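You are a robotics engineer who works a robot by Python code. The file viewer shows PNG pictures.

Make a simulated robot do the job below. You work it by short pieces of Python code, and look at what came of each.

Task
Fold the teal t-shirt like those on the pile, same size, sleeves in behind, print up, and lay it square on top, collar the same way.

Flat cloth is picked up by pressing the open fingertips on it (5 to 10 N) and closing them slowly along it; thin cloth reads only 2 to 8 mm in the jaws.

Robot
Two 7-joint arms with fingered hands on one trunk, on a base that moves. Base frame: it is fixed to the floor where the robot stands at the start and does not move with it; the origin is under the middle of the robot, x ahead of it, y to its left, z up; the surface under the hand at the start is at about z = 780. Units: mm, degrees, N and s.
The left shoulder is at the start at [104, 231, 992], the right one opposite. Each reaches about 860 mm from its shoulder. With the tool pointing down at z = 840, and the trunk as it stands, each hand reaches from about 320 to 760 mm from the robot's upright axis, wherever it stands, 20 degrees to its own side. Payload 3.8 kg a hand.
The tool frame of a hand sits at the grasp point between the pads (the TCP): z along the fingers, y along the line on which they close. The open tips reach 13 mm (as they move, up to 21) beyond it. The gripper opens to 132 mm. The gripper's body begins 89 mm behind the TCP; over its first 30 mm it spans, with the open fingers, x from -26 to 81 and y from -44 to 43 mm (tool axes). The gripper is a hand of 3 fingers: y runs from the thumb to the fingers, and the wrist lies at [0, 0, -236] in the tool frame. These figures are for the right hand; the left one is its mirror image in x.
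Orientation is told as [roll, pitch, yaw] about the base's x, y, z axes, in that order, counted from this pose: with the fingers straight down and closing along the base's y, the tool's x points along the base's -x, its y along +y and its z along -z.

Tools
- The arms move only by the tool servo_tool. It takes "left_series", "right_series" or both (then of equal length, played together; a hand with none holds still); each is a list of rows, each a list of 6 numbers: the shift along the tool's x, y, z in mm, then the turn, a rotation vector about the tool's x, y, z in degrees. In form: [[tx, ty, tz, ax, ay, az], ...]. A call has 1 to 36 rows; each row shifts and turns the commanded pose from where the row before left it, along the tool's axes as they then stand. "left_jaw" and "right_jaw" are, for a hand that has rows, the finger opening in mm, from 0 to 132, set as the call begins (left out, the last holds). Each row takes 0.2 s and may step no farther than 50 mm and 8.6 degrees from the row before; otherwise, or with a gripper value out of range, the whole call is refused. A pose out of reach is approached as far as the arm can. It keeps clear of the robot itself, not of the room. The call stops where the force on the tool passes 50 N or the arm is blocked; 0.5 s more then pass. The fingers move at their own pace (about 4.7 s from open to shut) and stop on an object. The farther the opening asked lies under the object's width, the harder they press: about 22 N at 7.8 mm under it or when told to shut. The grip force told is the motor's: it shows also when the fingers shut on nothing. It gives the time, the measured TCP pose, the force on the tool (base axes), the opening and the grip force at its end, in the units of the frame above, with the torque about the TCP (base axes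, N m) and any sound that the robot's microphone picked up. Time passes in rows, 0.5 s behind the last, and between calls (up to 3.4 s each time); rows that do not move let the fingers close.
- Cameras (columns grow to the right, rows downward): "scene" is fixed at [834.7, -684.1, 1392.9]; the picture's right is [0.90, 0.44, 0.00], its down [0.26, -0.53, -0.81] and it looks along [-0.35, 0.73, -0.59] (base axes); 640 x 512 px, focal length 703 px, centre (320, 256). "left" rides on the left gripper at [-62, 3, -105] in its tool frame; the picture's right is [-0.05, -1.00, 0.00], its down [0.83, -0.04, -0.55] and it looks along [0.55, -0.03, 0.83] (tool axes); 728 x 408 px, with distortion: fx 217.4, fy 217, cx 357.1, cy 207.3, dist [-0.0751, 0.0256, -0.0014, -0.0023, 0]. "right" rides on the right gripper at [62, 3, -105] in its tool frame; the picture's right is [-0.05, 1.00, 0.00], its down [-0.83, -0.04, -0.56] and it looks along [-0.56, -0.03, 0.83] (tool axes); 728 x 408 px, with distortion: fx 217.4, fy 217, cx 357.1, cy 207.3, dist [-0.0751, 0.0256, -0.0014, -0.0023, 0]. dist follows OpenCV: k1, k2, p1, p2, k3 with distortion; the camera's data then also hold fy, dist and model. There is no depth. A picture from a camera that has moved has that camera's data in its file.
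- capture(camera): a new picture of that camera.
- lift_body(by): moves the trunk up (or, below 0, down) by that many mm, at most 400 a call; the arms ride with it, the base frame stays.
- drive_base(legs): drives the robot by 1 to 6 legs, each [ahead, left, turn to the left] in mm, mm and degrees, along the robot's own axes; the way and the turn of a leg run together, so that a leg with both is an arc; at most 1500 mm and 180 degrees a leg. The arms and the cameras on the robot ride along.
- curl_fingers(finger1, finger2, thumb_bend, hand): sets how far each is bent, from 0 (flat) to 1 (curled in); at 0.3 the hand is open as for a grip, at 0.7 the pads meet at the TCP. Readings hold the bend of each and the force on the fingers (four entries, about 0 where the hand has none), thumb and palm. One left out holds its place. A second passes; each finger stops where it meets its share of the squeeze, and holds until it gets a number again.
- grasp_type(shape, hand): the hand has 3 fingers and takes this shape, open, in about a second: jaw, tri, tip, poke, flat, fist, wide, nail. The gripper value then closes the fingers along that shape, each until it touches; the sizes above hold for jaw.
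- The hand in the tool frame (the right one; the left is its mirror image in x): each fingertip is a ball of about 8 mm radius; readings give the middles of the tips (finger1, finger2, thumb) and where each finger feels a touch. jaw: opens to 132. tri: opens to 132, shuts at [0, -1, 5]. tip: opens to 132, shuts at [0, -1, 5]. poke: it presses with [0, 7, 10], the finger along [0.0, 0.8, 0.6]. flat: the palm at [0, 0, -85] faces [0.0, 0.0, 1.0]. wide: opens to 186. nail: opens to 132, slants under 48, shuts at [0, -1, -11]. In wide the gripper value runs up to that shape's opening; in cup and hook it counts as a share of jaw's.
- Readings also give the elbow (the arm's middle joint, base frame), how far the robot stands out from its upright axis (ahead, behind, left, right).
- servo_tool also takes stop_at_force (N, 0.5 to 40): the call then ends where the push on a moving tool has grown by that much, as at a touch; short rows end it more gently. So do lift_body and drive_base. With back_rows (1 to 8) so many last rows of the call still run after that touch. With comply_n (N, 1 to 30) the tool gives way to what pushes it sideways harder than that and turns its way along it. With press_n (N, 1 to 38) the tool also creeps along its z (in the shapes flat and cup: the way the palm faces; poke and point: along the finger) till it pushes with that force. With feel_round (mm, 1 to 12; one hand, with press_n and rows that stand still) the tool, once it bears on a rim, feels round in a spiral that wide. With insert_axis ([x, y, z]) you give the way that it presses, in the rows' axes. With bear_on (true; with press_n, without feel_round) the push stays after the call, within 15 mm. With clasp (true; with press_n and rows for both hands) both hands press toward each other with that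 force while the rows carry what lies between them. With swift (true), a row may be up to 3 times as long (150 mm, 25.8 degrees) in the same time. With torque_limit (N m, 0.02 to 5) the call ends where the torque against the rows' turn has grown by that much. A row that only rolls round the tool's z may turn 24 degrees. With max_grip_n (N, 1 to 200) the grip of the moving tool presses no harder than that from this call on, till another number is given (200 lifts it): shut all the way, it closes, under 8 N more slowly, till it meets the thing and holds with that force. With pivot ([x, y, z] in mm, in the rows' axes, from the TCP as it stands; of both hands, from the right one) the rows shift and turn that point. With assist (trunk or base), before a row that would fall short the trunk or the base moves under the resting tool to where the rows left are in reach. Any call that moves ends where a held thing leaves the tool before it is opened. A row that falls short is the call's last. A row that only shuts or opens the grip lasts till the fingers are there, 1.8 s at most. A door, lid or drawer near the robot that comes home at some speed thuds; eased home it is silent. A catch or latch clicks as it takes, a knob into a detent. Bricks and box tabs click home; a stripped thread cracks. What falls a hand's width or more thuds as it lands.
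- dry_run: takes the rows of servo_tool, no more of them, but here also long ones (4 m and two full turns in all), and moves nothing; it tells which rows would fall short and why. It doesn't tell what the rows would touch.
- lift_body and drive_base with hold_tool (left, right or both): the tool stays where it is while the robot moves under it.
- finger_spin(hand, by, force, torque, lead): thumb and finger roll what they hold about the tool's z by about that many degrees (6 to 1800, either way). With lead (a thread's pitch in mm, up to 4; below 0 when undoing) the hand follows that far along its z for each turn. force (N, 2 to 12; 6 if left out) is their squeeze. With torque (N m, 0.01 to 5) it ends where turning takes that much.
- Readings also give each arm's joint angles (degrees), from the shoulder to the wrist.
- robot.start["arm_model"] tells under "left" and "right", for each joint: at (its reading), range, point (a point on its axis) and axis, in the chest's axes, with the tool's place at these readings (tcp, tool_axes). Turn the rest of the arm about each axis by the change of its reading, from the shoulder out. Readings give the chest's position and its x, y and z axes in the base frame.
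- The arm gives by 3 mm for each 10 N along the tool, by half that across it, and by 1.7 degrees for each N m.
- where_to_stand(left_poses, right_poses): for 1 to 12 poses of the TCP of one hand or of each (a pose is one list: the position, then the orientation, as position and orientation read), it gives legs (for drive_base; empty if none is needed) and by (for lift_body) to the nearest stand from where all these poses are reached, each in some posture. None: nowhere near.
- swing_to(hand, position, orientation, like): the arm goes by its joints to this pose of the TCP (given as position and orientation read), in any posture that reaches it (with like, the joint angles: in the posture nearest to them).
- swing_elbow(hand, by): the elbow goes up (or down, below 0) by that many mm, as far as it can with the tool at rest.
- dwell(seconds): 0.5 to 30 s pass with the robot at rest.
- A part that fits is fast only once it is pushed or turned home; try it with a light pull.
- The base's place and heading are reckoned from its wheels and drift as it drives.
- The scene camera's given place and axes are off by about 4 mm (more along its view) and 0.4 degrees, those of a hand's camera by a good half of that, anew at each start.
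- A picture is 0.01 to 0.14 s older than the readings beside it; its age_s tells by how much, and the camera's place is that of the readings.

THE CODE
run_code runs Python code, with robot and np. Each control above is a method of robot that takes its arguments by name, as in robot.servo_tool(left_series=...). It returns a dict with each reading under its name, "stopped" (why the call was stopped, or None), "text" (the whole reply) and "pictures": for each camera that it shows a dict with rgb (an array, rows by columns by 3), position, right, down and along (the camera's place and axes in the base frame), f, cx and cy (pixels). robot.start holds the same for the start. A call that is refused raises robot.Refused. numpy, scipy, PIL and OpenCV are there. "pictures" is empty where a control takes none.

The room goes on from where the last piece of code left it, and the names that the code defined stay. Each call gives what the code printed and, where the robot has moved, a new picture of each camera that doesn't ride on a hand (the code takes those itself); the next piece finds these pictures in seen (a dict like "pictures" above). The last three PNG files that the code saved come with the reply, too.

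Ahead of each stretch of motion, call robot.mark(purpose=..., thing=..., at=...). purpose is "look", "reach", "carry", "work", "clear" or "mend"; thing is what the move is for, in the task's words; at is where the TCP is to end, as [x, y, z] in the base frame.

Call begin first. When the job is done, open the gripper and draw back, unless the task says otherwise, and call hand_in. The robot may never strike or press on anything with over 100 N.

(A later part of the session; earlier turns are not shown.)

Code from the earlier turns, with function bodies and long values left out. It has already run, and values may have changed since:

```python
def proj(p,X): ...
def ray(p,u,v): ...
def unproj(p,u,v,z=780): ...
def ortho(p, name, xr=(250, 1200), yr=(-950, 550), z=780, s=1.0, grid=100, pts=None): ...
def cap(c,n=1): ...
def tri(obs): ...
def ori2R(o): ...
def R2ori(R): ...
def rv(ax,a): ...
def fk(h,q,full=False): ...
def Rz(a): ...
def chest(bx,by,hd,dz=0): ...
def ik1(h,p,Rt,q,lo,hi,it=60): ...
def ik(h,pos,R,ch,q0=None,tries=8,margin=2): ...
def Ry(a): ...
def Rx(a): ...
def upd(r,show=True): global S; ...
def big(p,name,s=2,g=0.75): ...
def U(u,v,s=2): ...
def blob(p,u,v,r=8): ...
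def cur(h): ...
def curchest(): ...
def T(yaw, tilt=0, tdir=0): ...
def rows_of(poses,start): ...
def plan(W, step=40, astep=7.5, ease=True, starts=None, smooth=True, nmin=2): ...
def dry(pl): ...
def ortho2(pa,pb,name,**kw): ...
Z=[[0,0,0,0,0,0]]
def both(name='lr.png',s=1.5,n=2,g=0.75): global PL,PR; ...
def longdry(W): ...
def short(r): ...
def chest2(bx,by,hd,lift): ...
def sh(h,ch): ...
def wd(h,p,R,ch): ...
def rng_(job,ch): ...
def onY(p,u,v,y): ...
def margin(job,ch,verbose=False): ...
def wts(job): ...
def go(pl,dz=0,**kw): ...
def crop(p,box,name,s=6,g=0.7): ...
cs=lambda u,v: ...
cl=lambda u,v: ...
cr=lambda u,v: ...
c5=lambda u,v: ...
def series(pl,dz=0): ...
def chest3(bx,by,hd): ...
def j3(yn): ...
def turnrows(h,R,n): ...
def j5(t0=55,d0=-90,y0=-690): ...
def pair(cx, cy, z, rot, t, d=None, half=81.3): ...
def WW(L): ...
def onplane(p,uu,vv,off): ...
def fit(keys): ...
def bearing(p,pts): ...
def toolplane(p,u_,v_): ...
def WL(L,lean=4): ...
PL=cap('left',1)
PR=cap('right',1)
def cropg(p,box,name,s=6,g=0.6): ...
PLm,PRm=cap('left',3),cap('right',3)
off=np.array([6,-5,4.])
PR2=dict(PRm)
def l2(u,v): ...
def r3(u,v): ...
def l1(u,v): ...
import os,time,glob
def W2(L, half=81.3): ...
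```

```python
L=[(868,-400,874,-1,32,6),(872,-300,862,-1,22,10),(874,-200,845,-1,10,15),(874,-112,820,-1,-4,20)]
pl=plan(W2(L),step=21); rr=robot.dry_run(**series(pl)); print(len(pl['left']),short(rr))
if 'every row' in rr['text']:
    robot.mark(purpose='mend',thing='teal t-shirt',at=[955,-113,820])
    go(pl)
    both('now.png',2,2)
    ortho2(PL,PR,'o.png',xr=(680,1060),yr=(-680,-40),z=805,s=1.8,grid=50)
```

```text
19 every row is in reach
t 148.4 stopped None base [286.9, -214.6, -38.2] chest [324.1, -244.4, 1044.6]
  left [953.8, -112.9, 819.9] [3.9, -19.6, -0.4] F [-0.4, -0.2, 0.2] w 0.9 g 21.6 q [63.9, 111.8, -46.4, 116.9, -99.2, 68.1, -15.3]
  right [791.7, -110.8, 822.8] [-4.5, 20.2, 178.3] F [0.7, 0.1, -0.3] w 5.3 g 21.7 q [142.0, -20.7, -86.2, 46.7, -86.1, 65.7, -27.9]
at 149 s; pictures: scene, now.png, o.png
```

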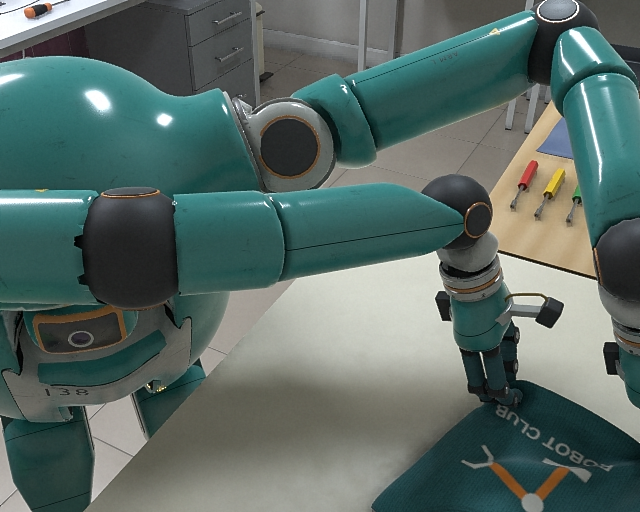

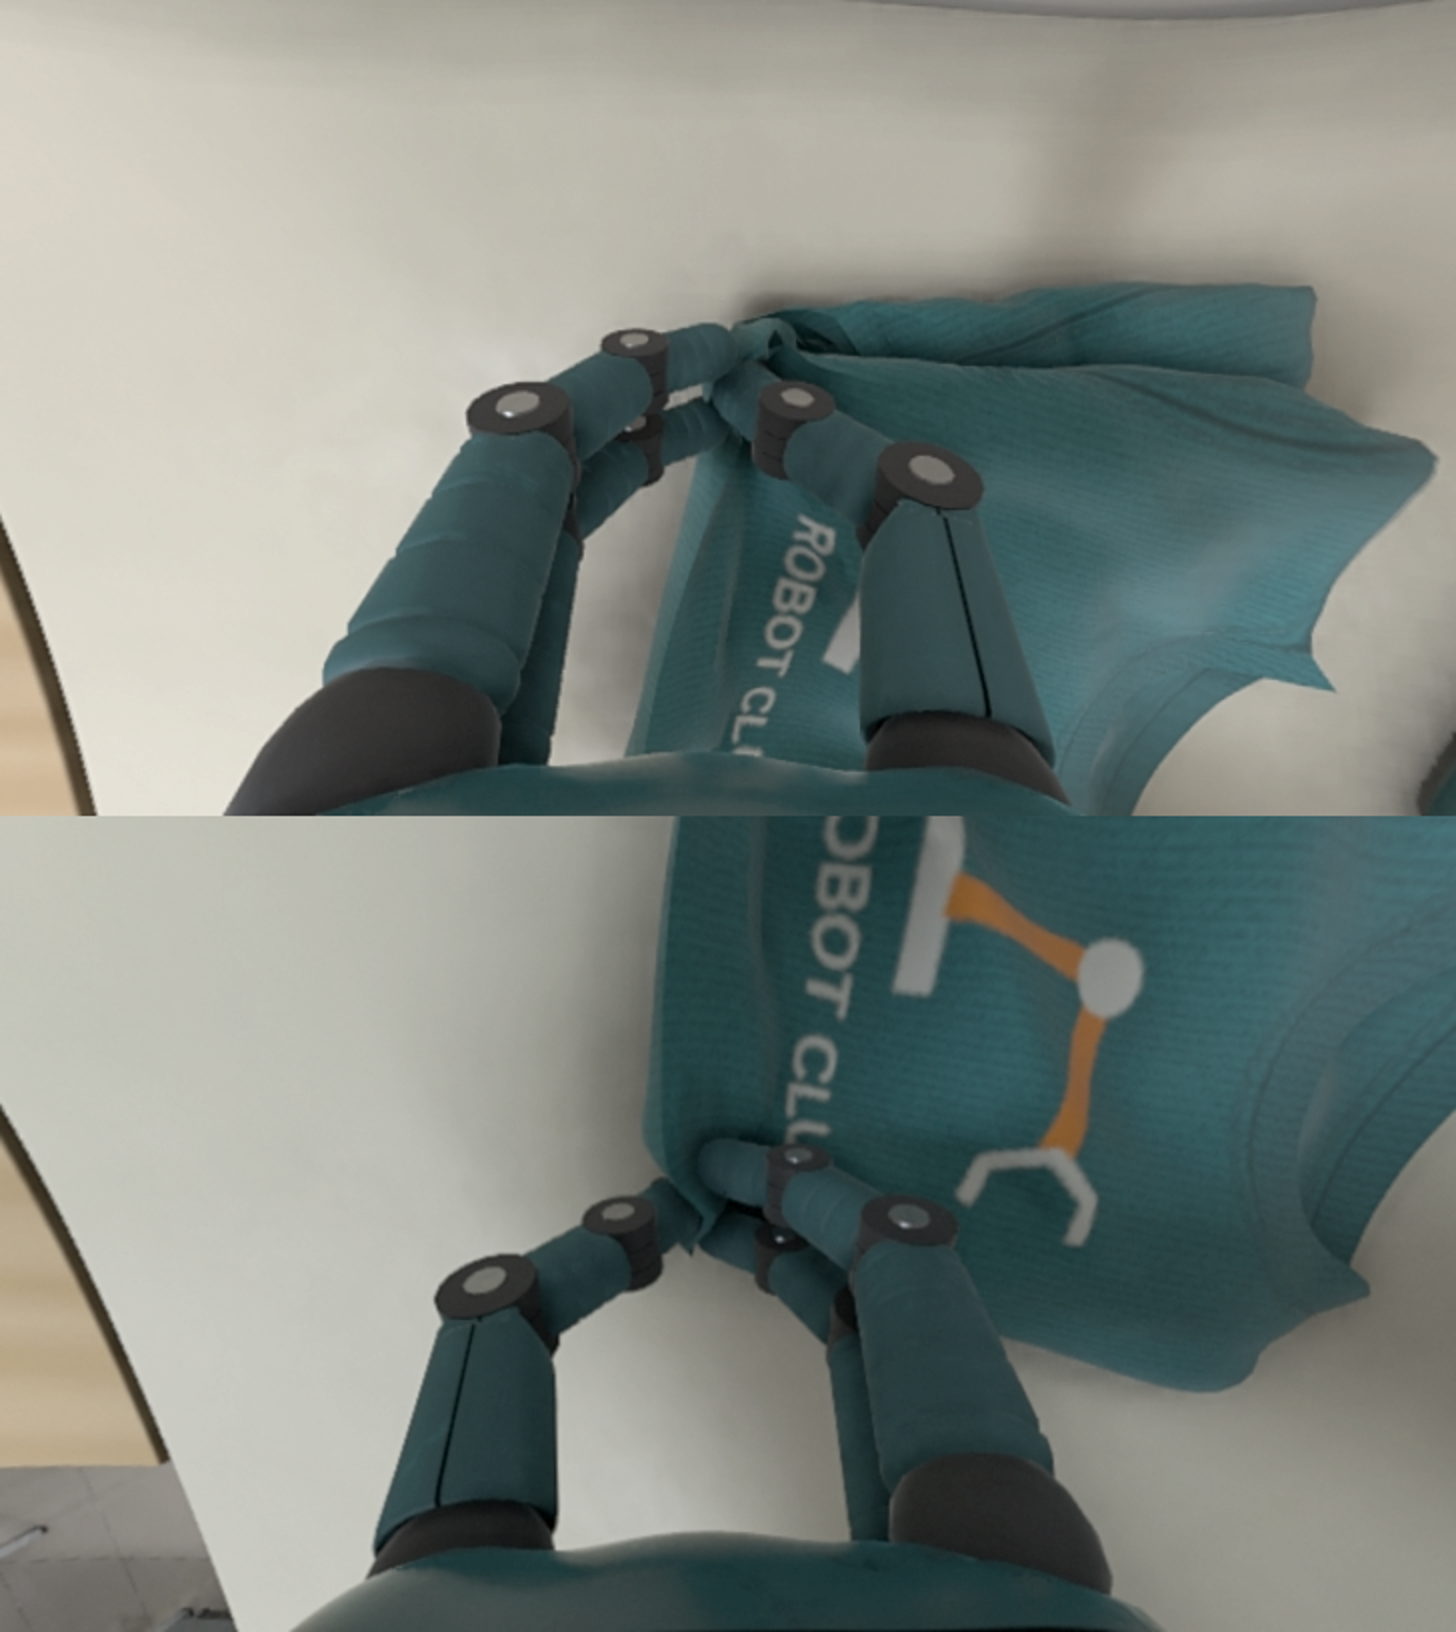

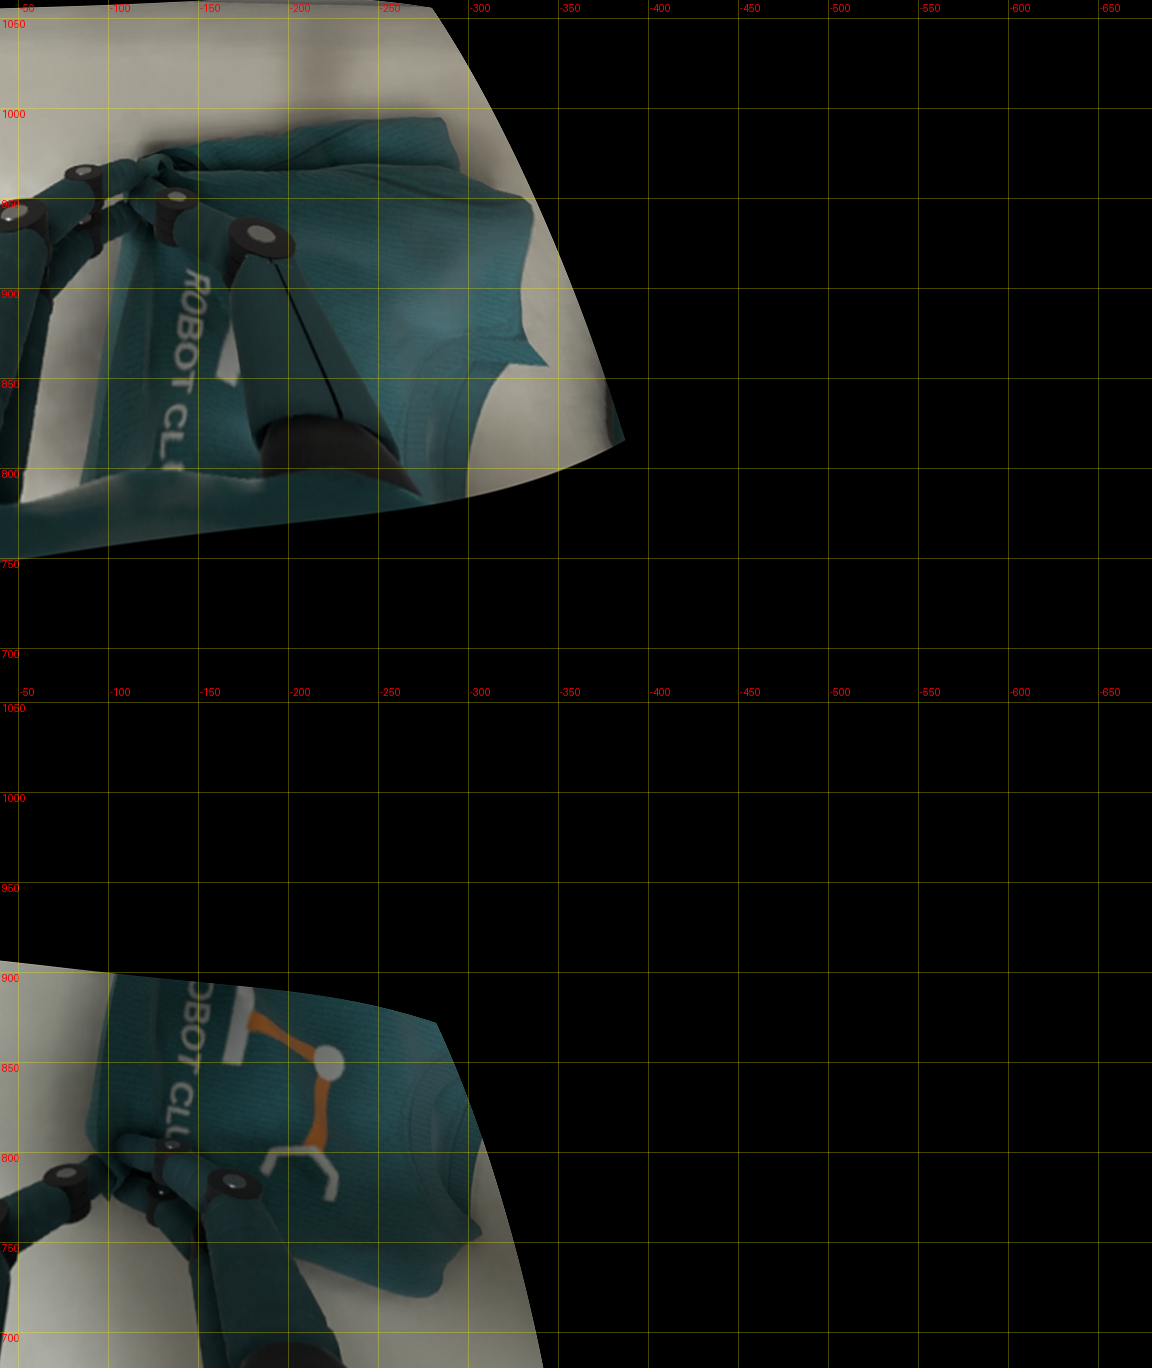

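```python
PS=cap('scene',3); big(PS,'s.png')
ortho2(PL,PR,'o.png',xr=(660,1060),yr=(-450,-40),z=791,s=2,grid=50)
ortho(PS,'o2.png',xr=(660,960),yr=(-400,-40),z=800,s=2.5,grid=50);
print(PL['position'],PR['position'])
```

```text
[ 976.9 -116.9  939.5] [ 813.7 -123.   942. ]
at 149 s; pictures: s.png, o.png, o2.png
```

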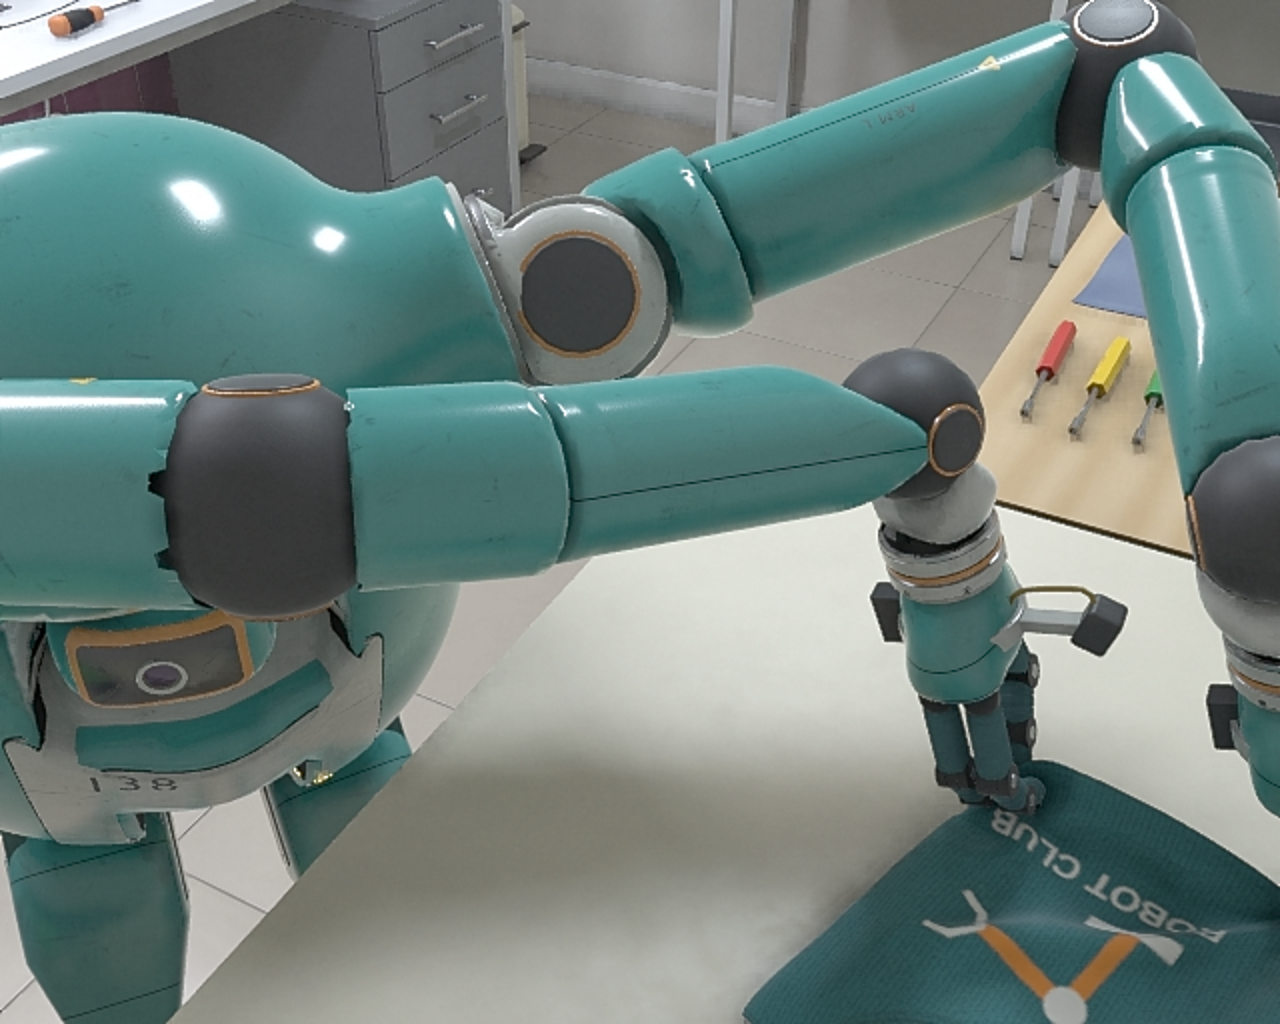

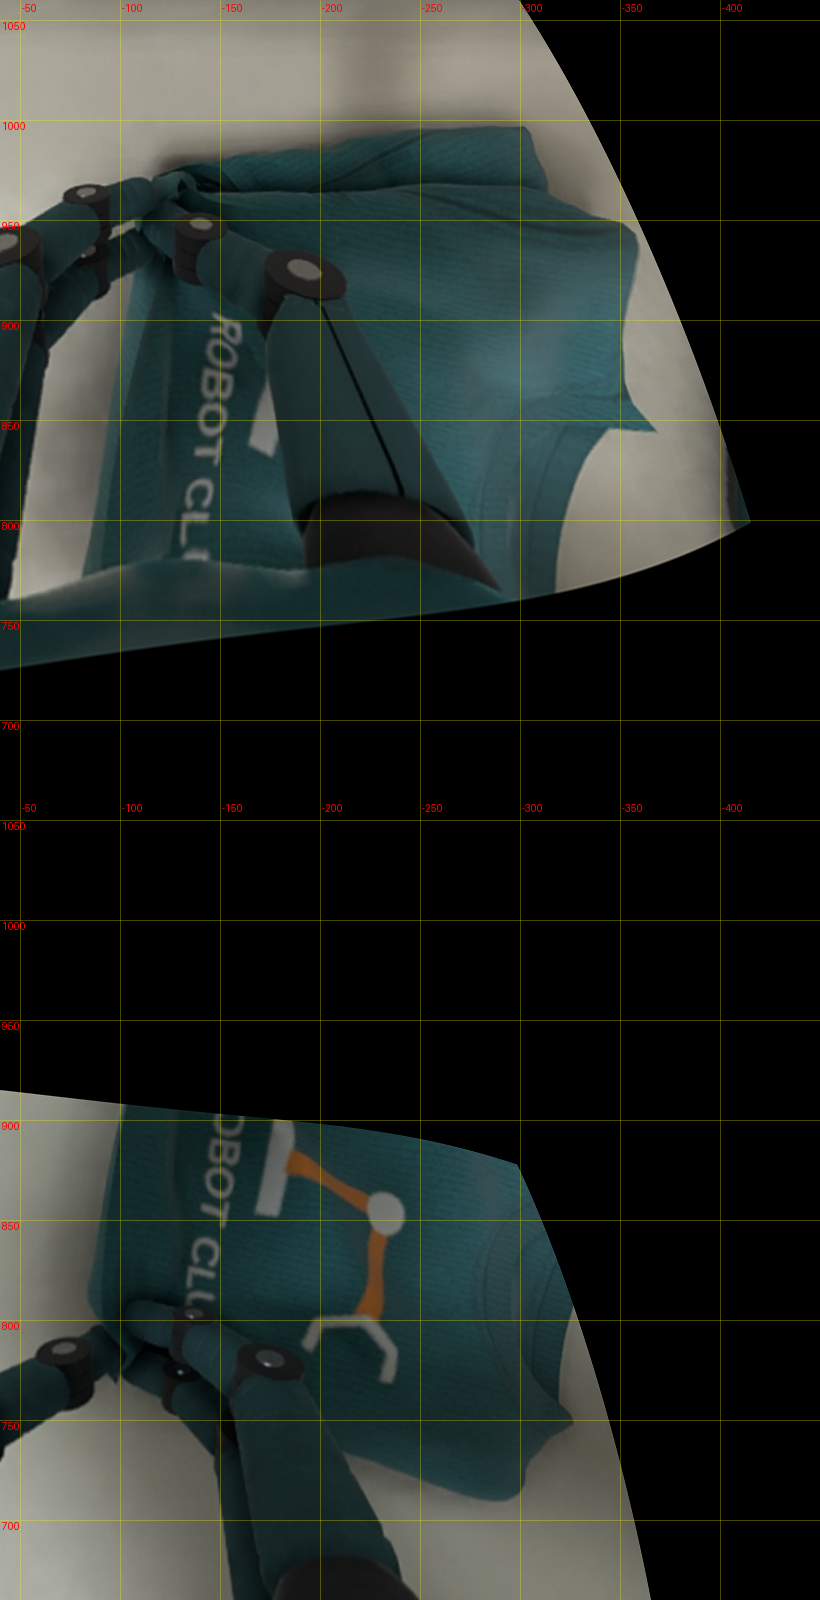

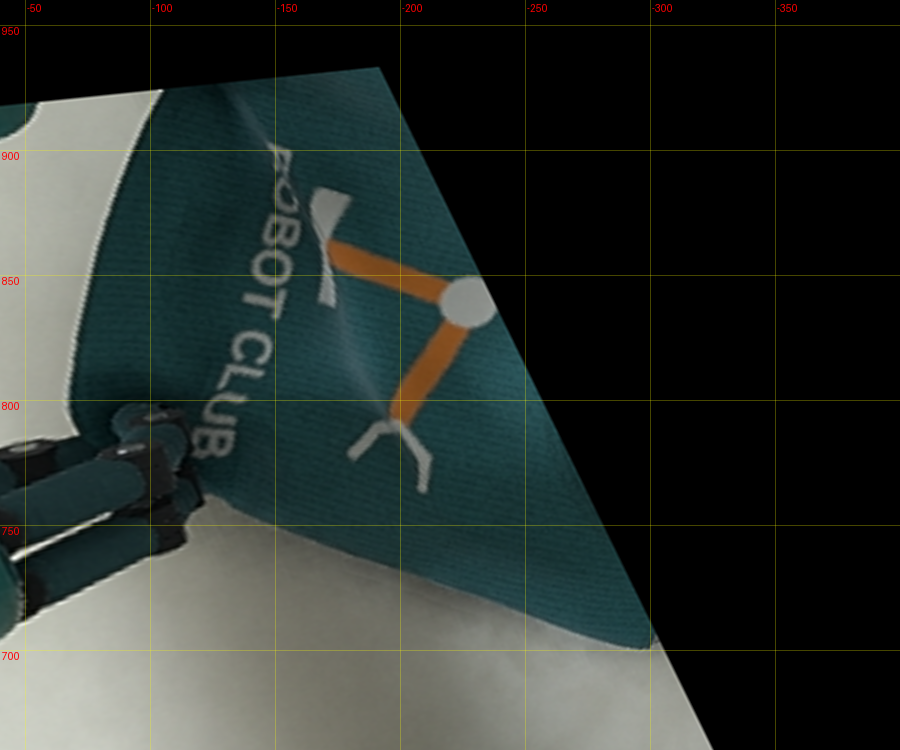

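```python
def TL(yaw,tilt=0,lean=0): return Ry(-lean)@T(yaw,tilt,-90)
W={'left':[([953,-112,846],TL(0,-4,19)),([946,-170,885],TL(-2,-2,15)),([935,-280,880],TL(-6,0,9)),([926,-340,850],TL(-8,0,6))],
   'right':[([791,-110,848],TL(178,-4,19)),([775,-150,885],TL(174,-2,14)),([742,-235,880],TL(165,0,6)),([726,-283,850],TL(160,0,2))]}
pl=plan(W,step=30)
for h in pl: pl[h]=[cur(h)]*3+pl[h]
rr=robot.dry_run(**series(pl)); print(len(pl['left']),short(rr))
if 'every row' in rr['text']:
    robot.mark(purpose='mend',thing='teal t-shirt',at=[926,-342,797])
    go(pl,left_jaw=28,right_jaw=30)
    both('now.png',2,3)
    ortho2(PL,PR,'o.png',xr=(660,1060),yr=(-680,-40),z=791,s=1.8,grid=50)
```

```text
15 every row is in reach
t 152.8 stopped None base [286.9, -214.6, -38.2] chest [324.2, -244.5, 1043.4]
  left [926.5, -340.6, 849.1] [1.2, -6.2, -8.1] F [-0.1, 0.2, 0.1] w 27.3 g 0.0 q [91.8, 68.4, -45.0, 92.4, -101.3, 102.6, -18.1]
  right [727.2, -283.3, 849.4] [-0.8, 1.6, 160.0] F [0.1, 0.3, -0.2] w 30.7 g 0.0 q [137.6, 7.4, -85.9, 73.6, -74.3, 79.6, -14.4]
at 153 s; pictures: scene, now.png, o.png
```

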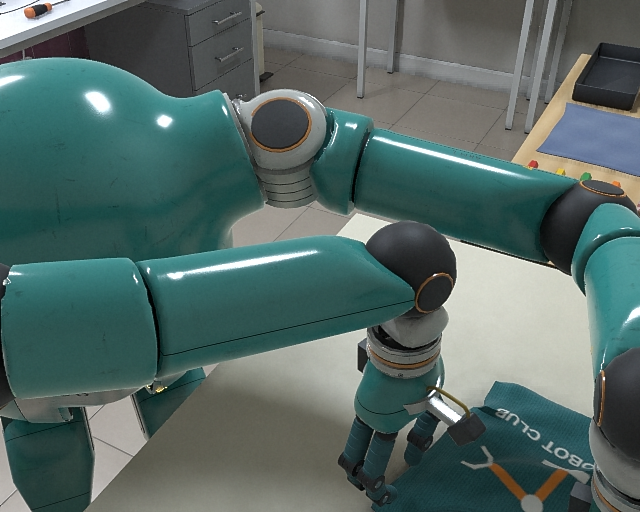

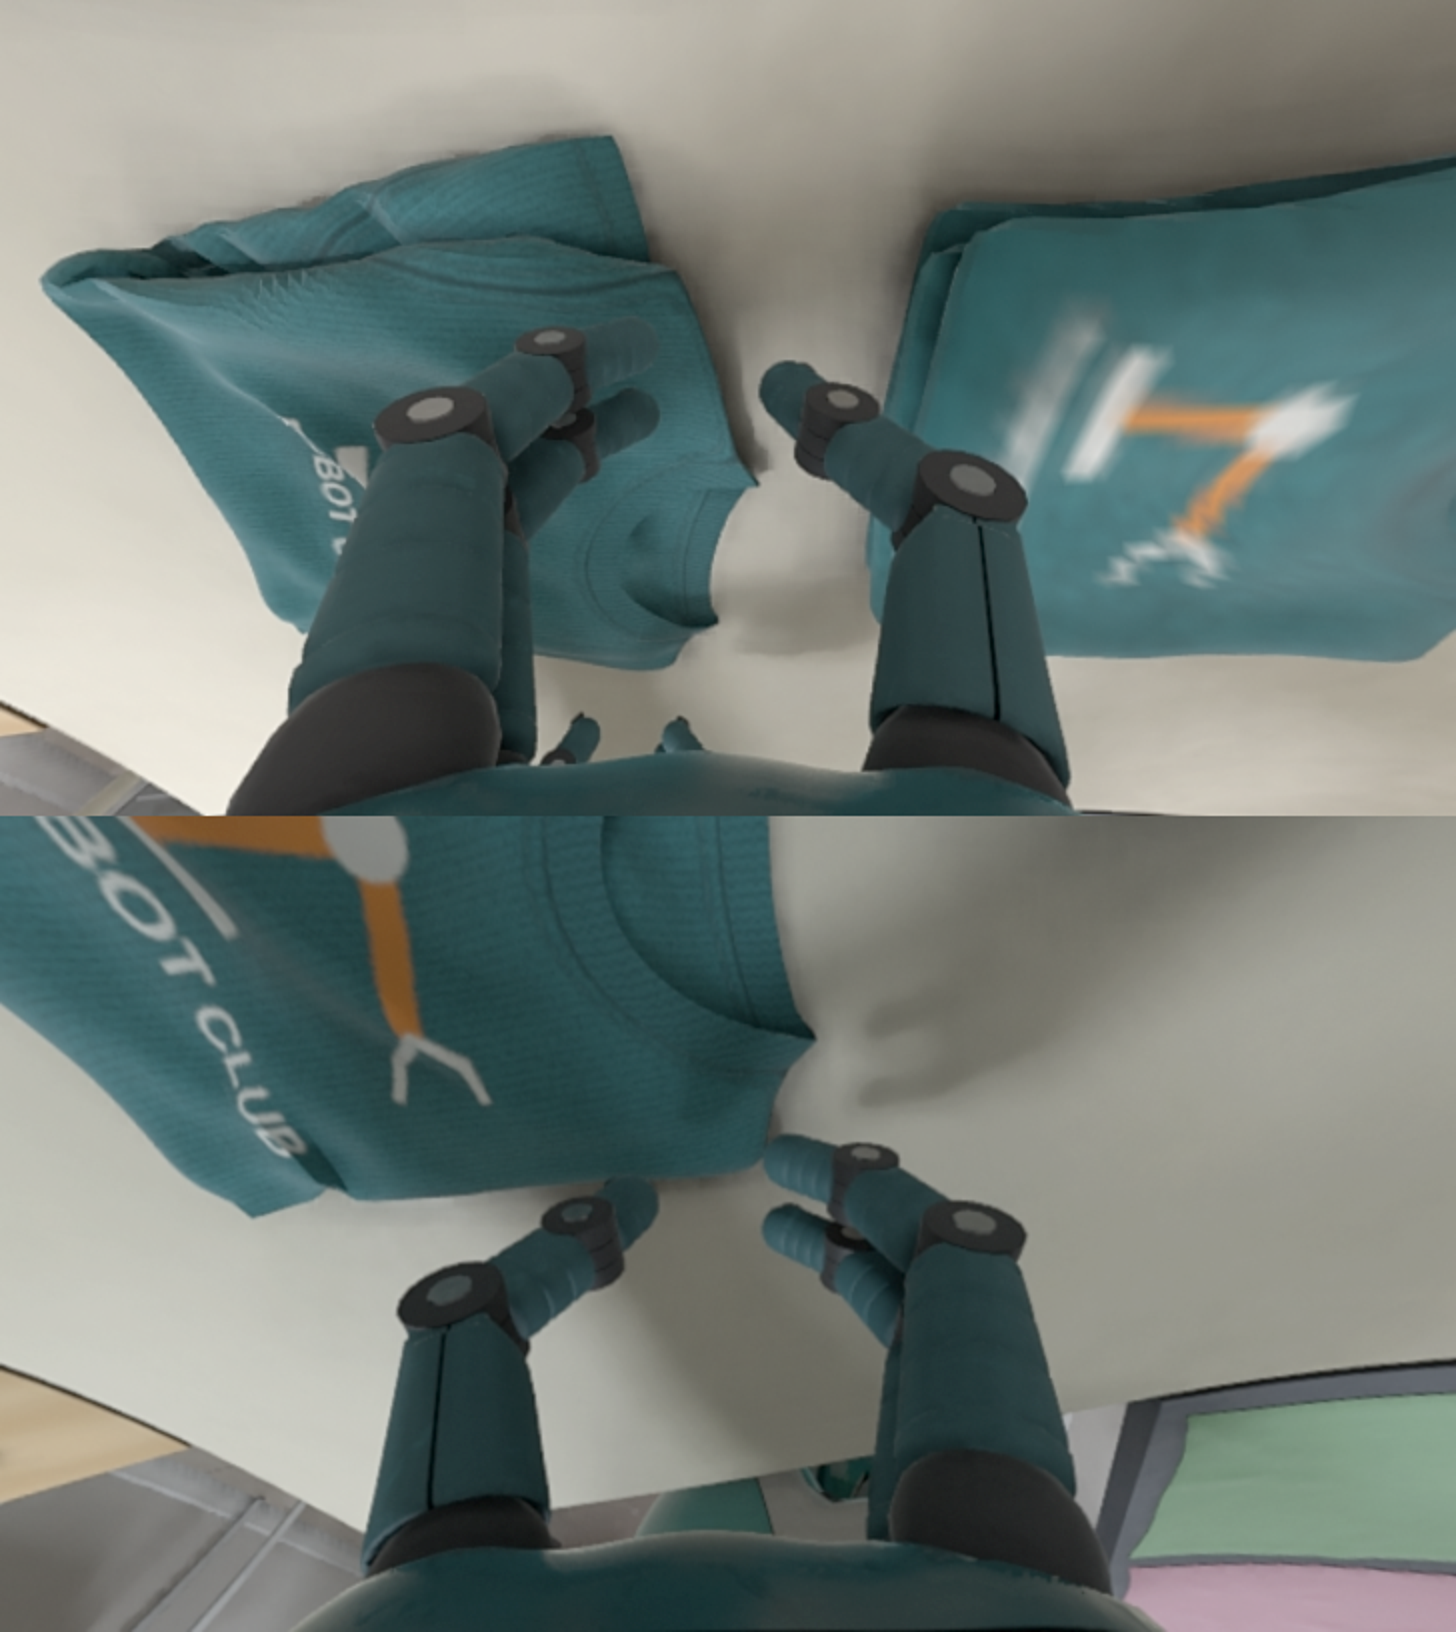

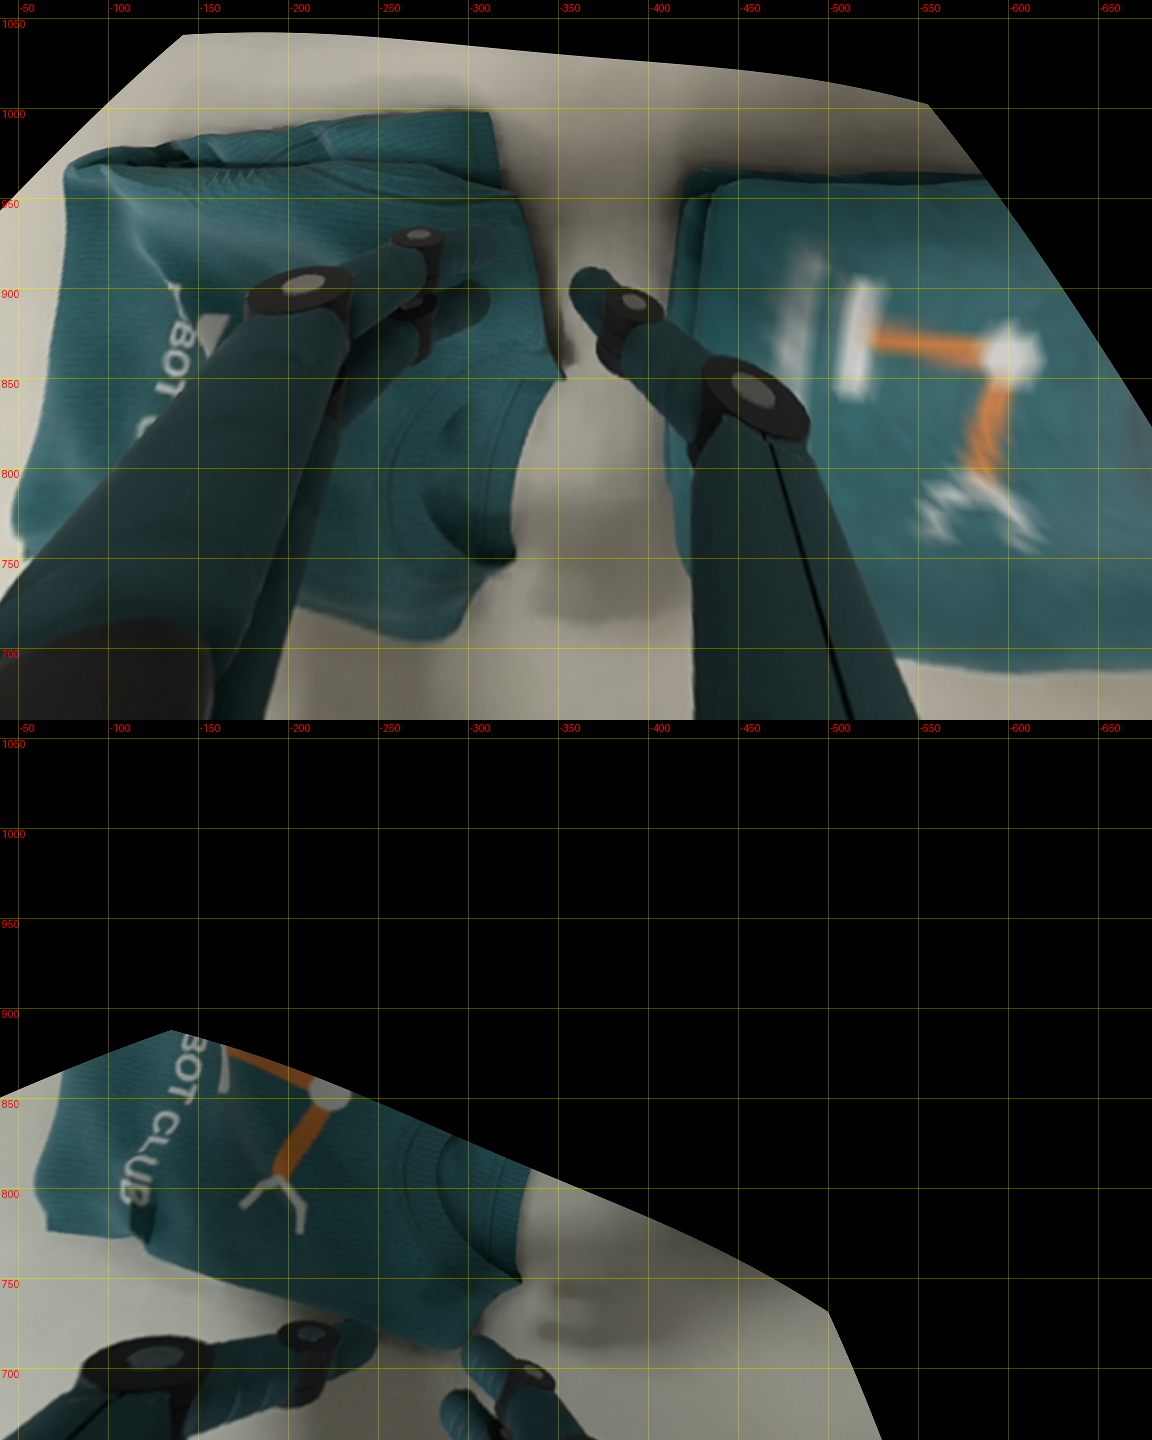

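```python
pl=plan({'left':[([890,-336,838],TL(-8,0,4)),([879,-334,810],TL(-8,0,2))],'right':[([729,-284,832],TL(160,0,1)),([730,-285,811],TL(160,0,0))]},step=20,ease=False)
rr=robot.dry_run(**series(pl)); print(len(pl['left']),short(rr))
if 'every row' in rr['text']:
    robot.mark(purpose='mend',thing='teal t-shirt',at=[879,-328,798])
    go(pl,left_jaw=24)
    upd(robot.servo_tool(left_series=Z*5,right_series=Z*5,press_n=7))
    both('a.png',s=1.6,n=1)
    upd(robot.servo_tool(left_series=[[0,1.6,0,0,0,0]]*5+Z*3,right_series=[[0,-2.6,0,0,0,0]]*5+Z*3,press_n=7,left_jaw=0,right_jaw=0))
    both('now.png',2,2)
```

```text
4 every row is in reach
t 154.0 stopped None base [286.9, -214.6, -38.2] chest [324.3, -244.6, 1043.4]
  left [878.0, -334.3, 809.6] [0.1, -2.0, -8.0] F [-0.2, -0.3, 0.0] w 22.9 g 0.0 q [85.3, 69.4, -44.1, 100.8, -98.4, 99.6, -11.6]
  right [730.3, -285.7, 811.3] [0.0, 0.0, 160.0] F [0.2, 0.4, 0.0] w 30.7 g 0.1 q [134.1, 4.9, -88.2, 70.6, -75.6, 78.5, -16.2]
t 155.4 stopped None base [286.9, -214.6, -38.2] chest [323.7, -244.3, 1043.6]
  left [878.7, -333.5, 797.3] [0.1, -2.0, -8.0] F [0.7, 0.5, 4.0] w 23.2 g 0.1 q [84.1, 69.1, -44.6, 100.6, -99.5, 98.2, -11.9]
  right [730.7, -285.2, 800.0] [-0.2, 0.1, 160.0] F [1.0, 0.5, 5.3] w 30.7 g 0.0 q [133.0, 4.5, -89.0, 70.4, -76.4, 77.4, -16.1]
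t 157.5 stopped None base [286.9, -214.7, -38.2] chest [323.8, -244.1, 1043.2]
  left [879.6, -326.2, 797.0] [0.1, -2.1, -8.0] F [0.0, 0.4, 5.1] w 0.0 g 22.2 q [83.2, 70.3, -44.2, 101.4, -99.1, 97.8, -12.3]
  right [734.7, -273.2, 800.4] [-0.1, 0.2, 160.0] F [0.0, -1.0, 6.4] w 0.0 g 19.4 q [133.4, 2.1, -88.6, 67.5, -76.2, 77.9, -16.5]
at 158 s; pictures: scene, a.png, now.png
```

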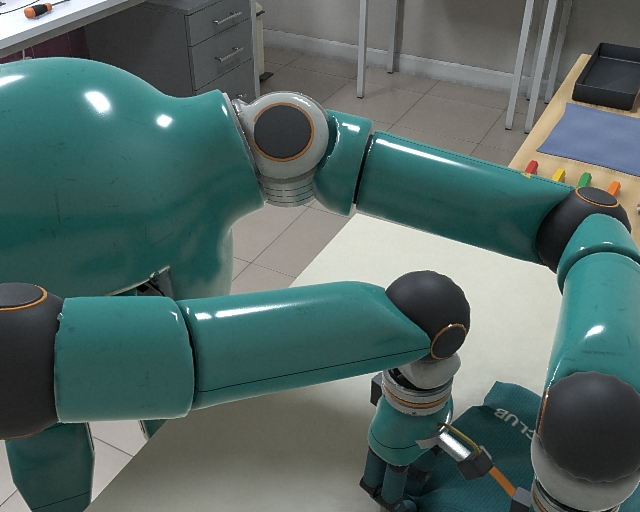

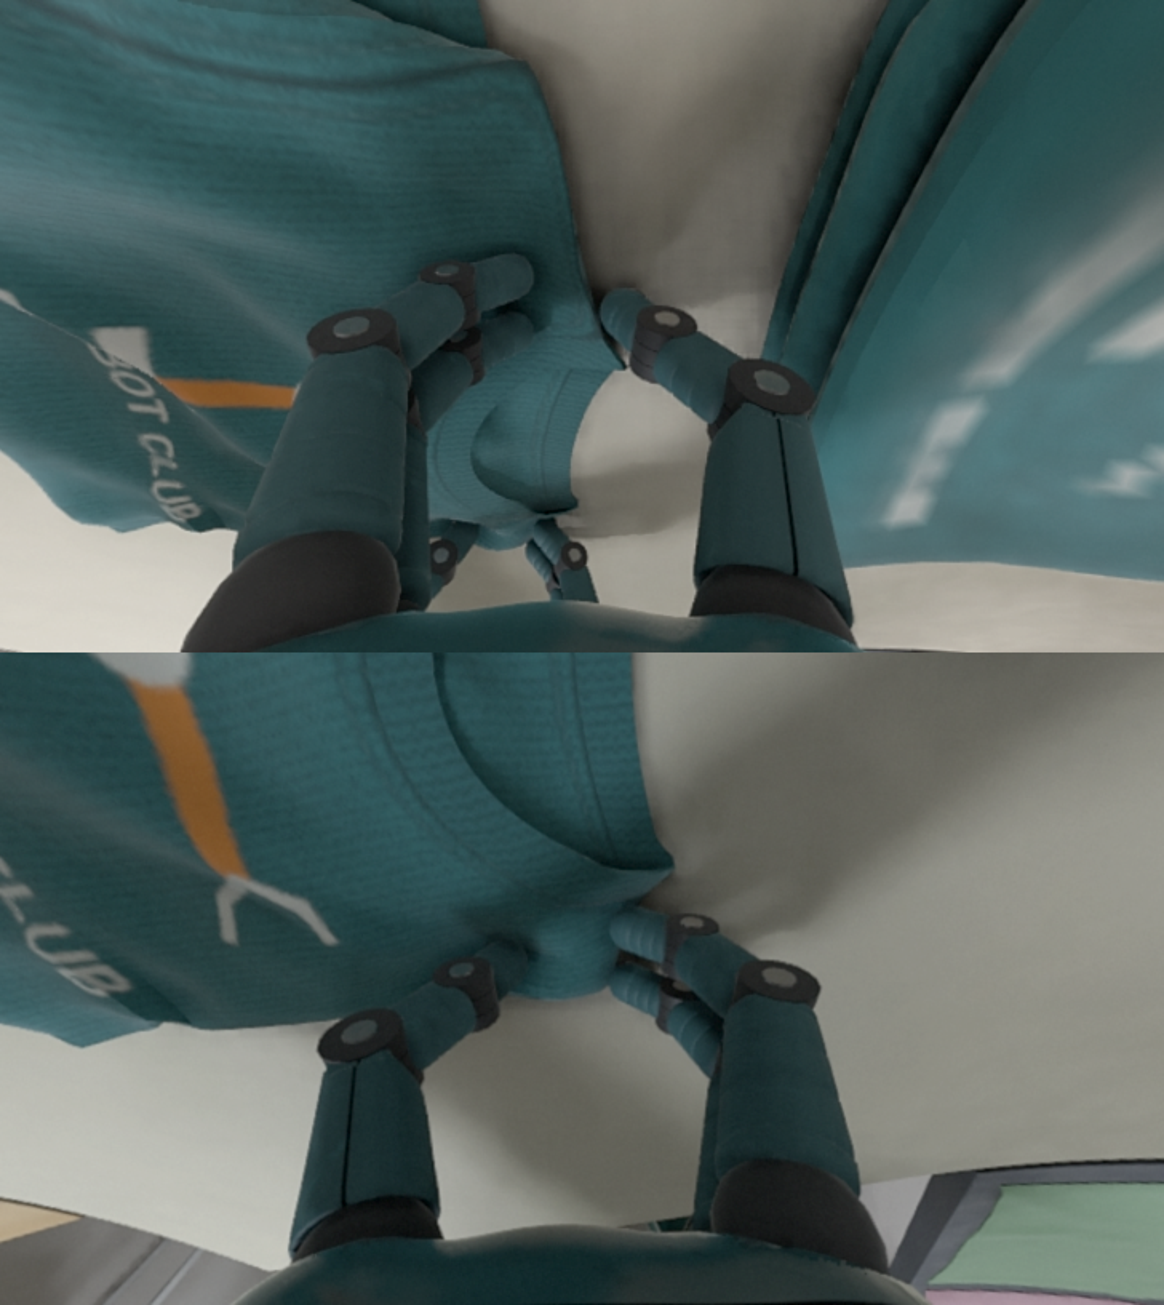

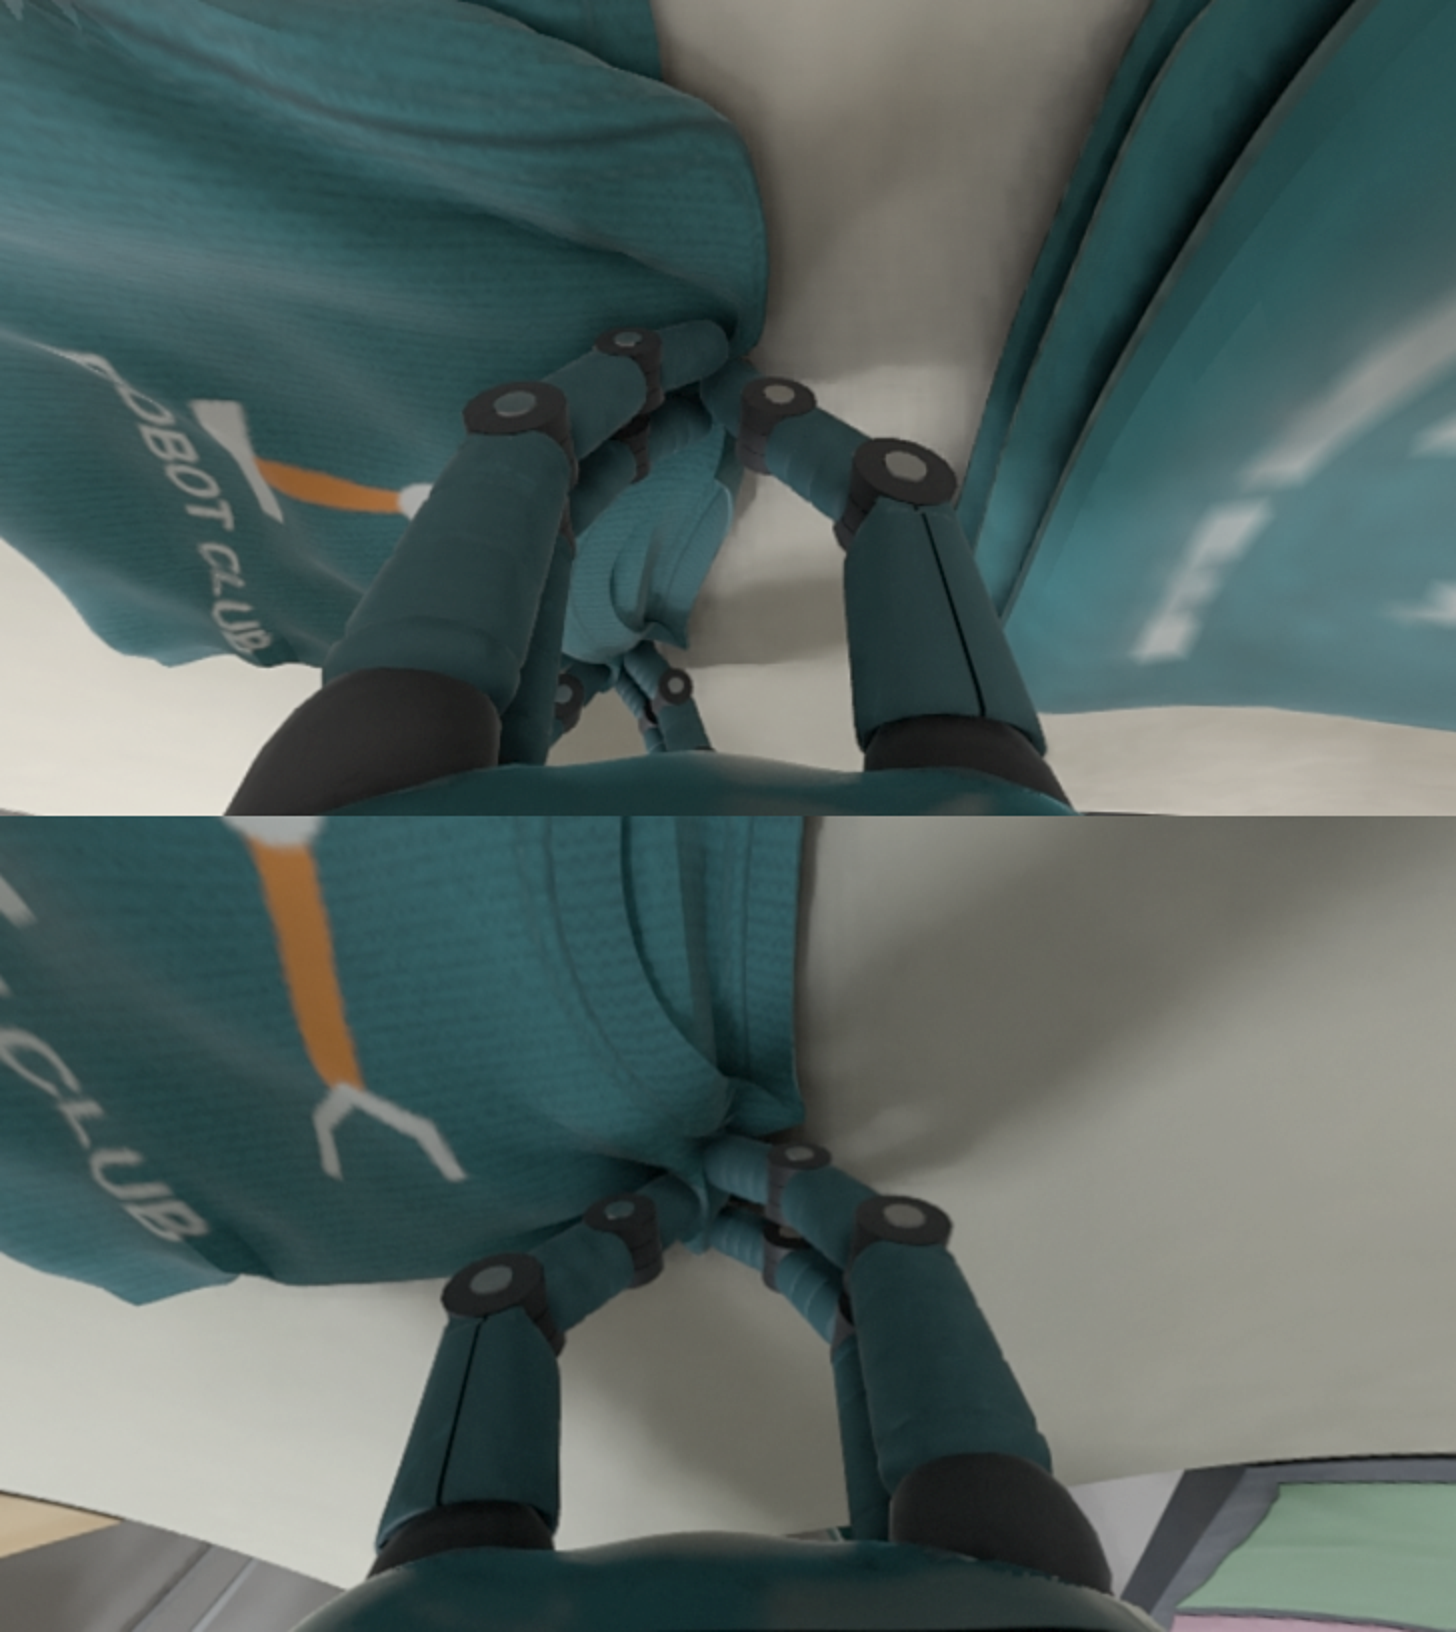

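```python
def PW(L):
    # items: cx,cy,z,rot,tilt(toward -y),lean(toward +x),half,dyaw_left,dyaw_right
    W={'left':[],'right':[]}
    for cx,cy,z,rot,t,ln,hf,dl,dr in L:
        u=np.array([np.cos(np.radians(rot)),np.sin(np.radians(rot)),0]); c=np.array([cx,cy,z],float)
        W['left'].append((c+hf*u,Ry(-ln)@T(rot+dl,t,rot-90))); W['right'].append((c-hf*u+np.array([0,0,3.]),Ry(-ln)@T(rot+180+dr,t,rot-90)))
    return W
a,b=cur('left')[0],cur('right')[0]; print((a+b)/2,np.linalg.norm((a-b)[:2])/2,np.degrees(np.arctan2(*(a-b)[[1,0]])))
L=[(808,-297,830,-20,0,2,77.2,11,0),(812,-275,890,-18,0,5,77.5,9,0),(820,-215,965,-13,0,11,78,6,0),(824,-150,1000,-8,0,16,78.5,4,0)]
pl=plan(PW(L),step=24); rr=robot.dry_run(**series(pl,-4)); print(len(pl['left']),short(rr))
if 'every row' in rr['text']:
    go(pl,dz=-4)
    both('now.png',2,2)
    ortho2(PL,PR,'o.png',xr=(660,1060),yr=(-450,50),z=791,s=1.8,grid=50)
```

```text
[ 807.15 -299.7   798.7 ] 77.14436142713218 -20.090978176019203
14 every row is in reach
t 161.0 stopped None base [286.9, -214.7, -38.2] chest [324.4, -244.1, 1044.0]
  left [902.8, -161.1, 1001.7] [1.3, -15.5, -4.3] F [-0.4, -0.3, -0.2] w 0.0 g 22.3 q [94.0, 108.0, -38.9, 113.6, -80.8, 101.3, -21.4]
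  right [746.4, -137.8, 1002.9] [-2.2, 15.3, 171.9] F [0.9, 0.3, -0.5] w 0.0 g 22.3 q [159.3, -9.6, -72.9, 49.2, -73.6, 86.2, -25.3]
at 161 s; pictures: scene, now.png, o.png
```

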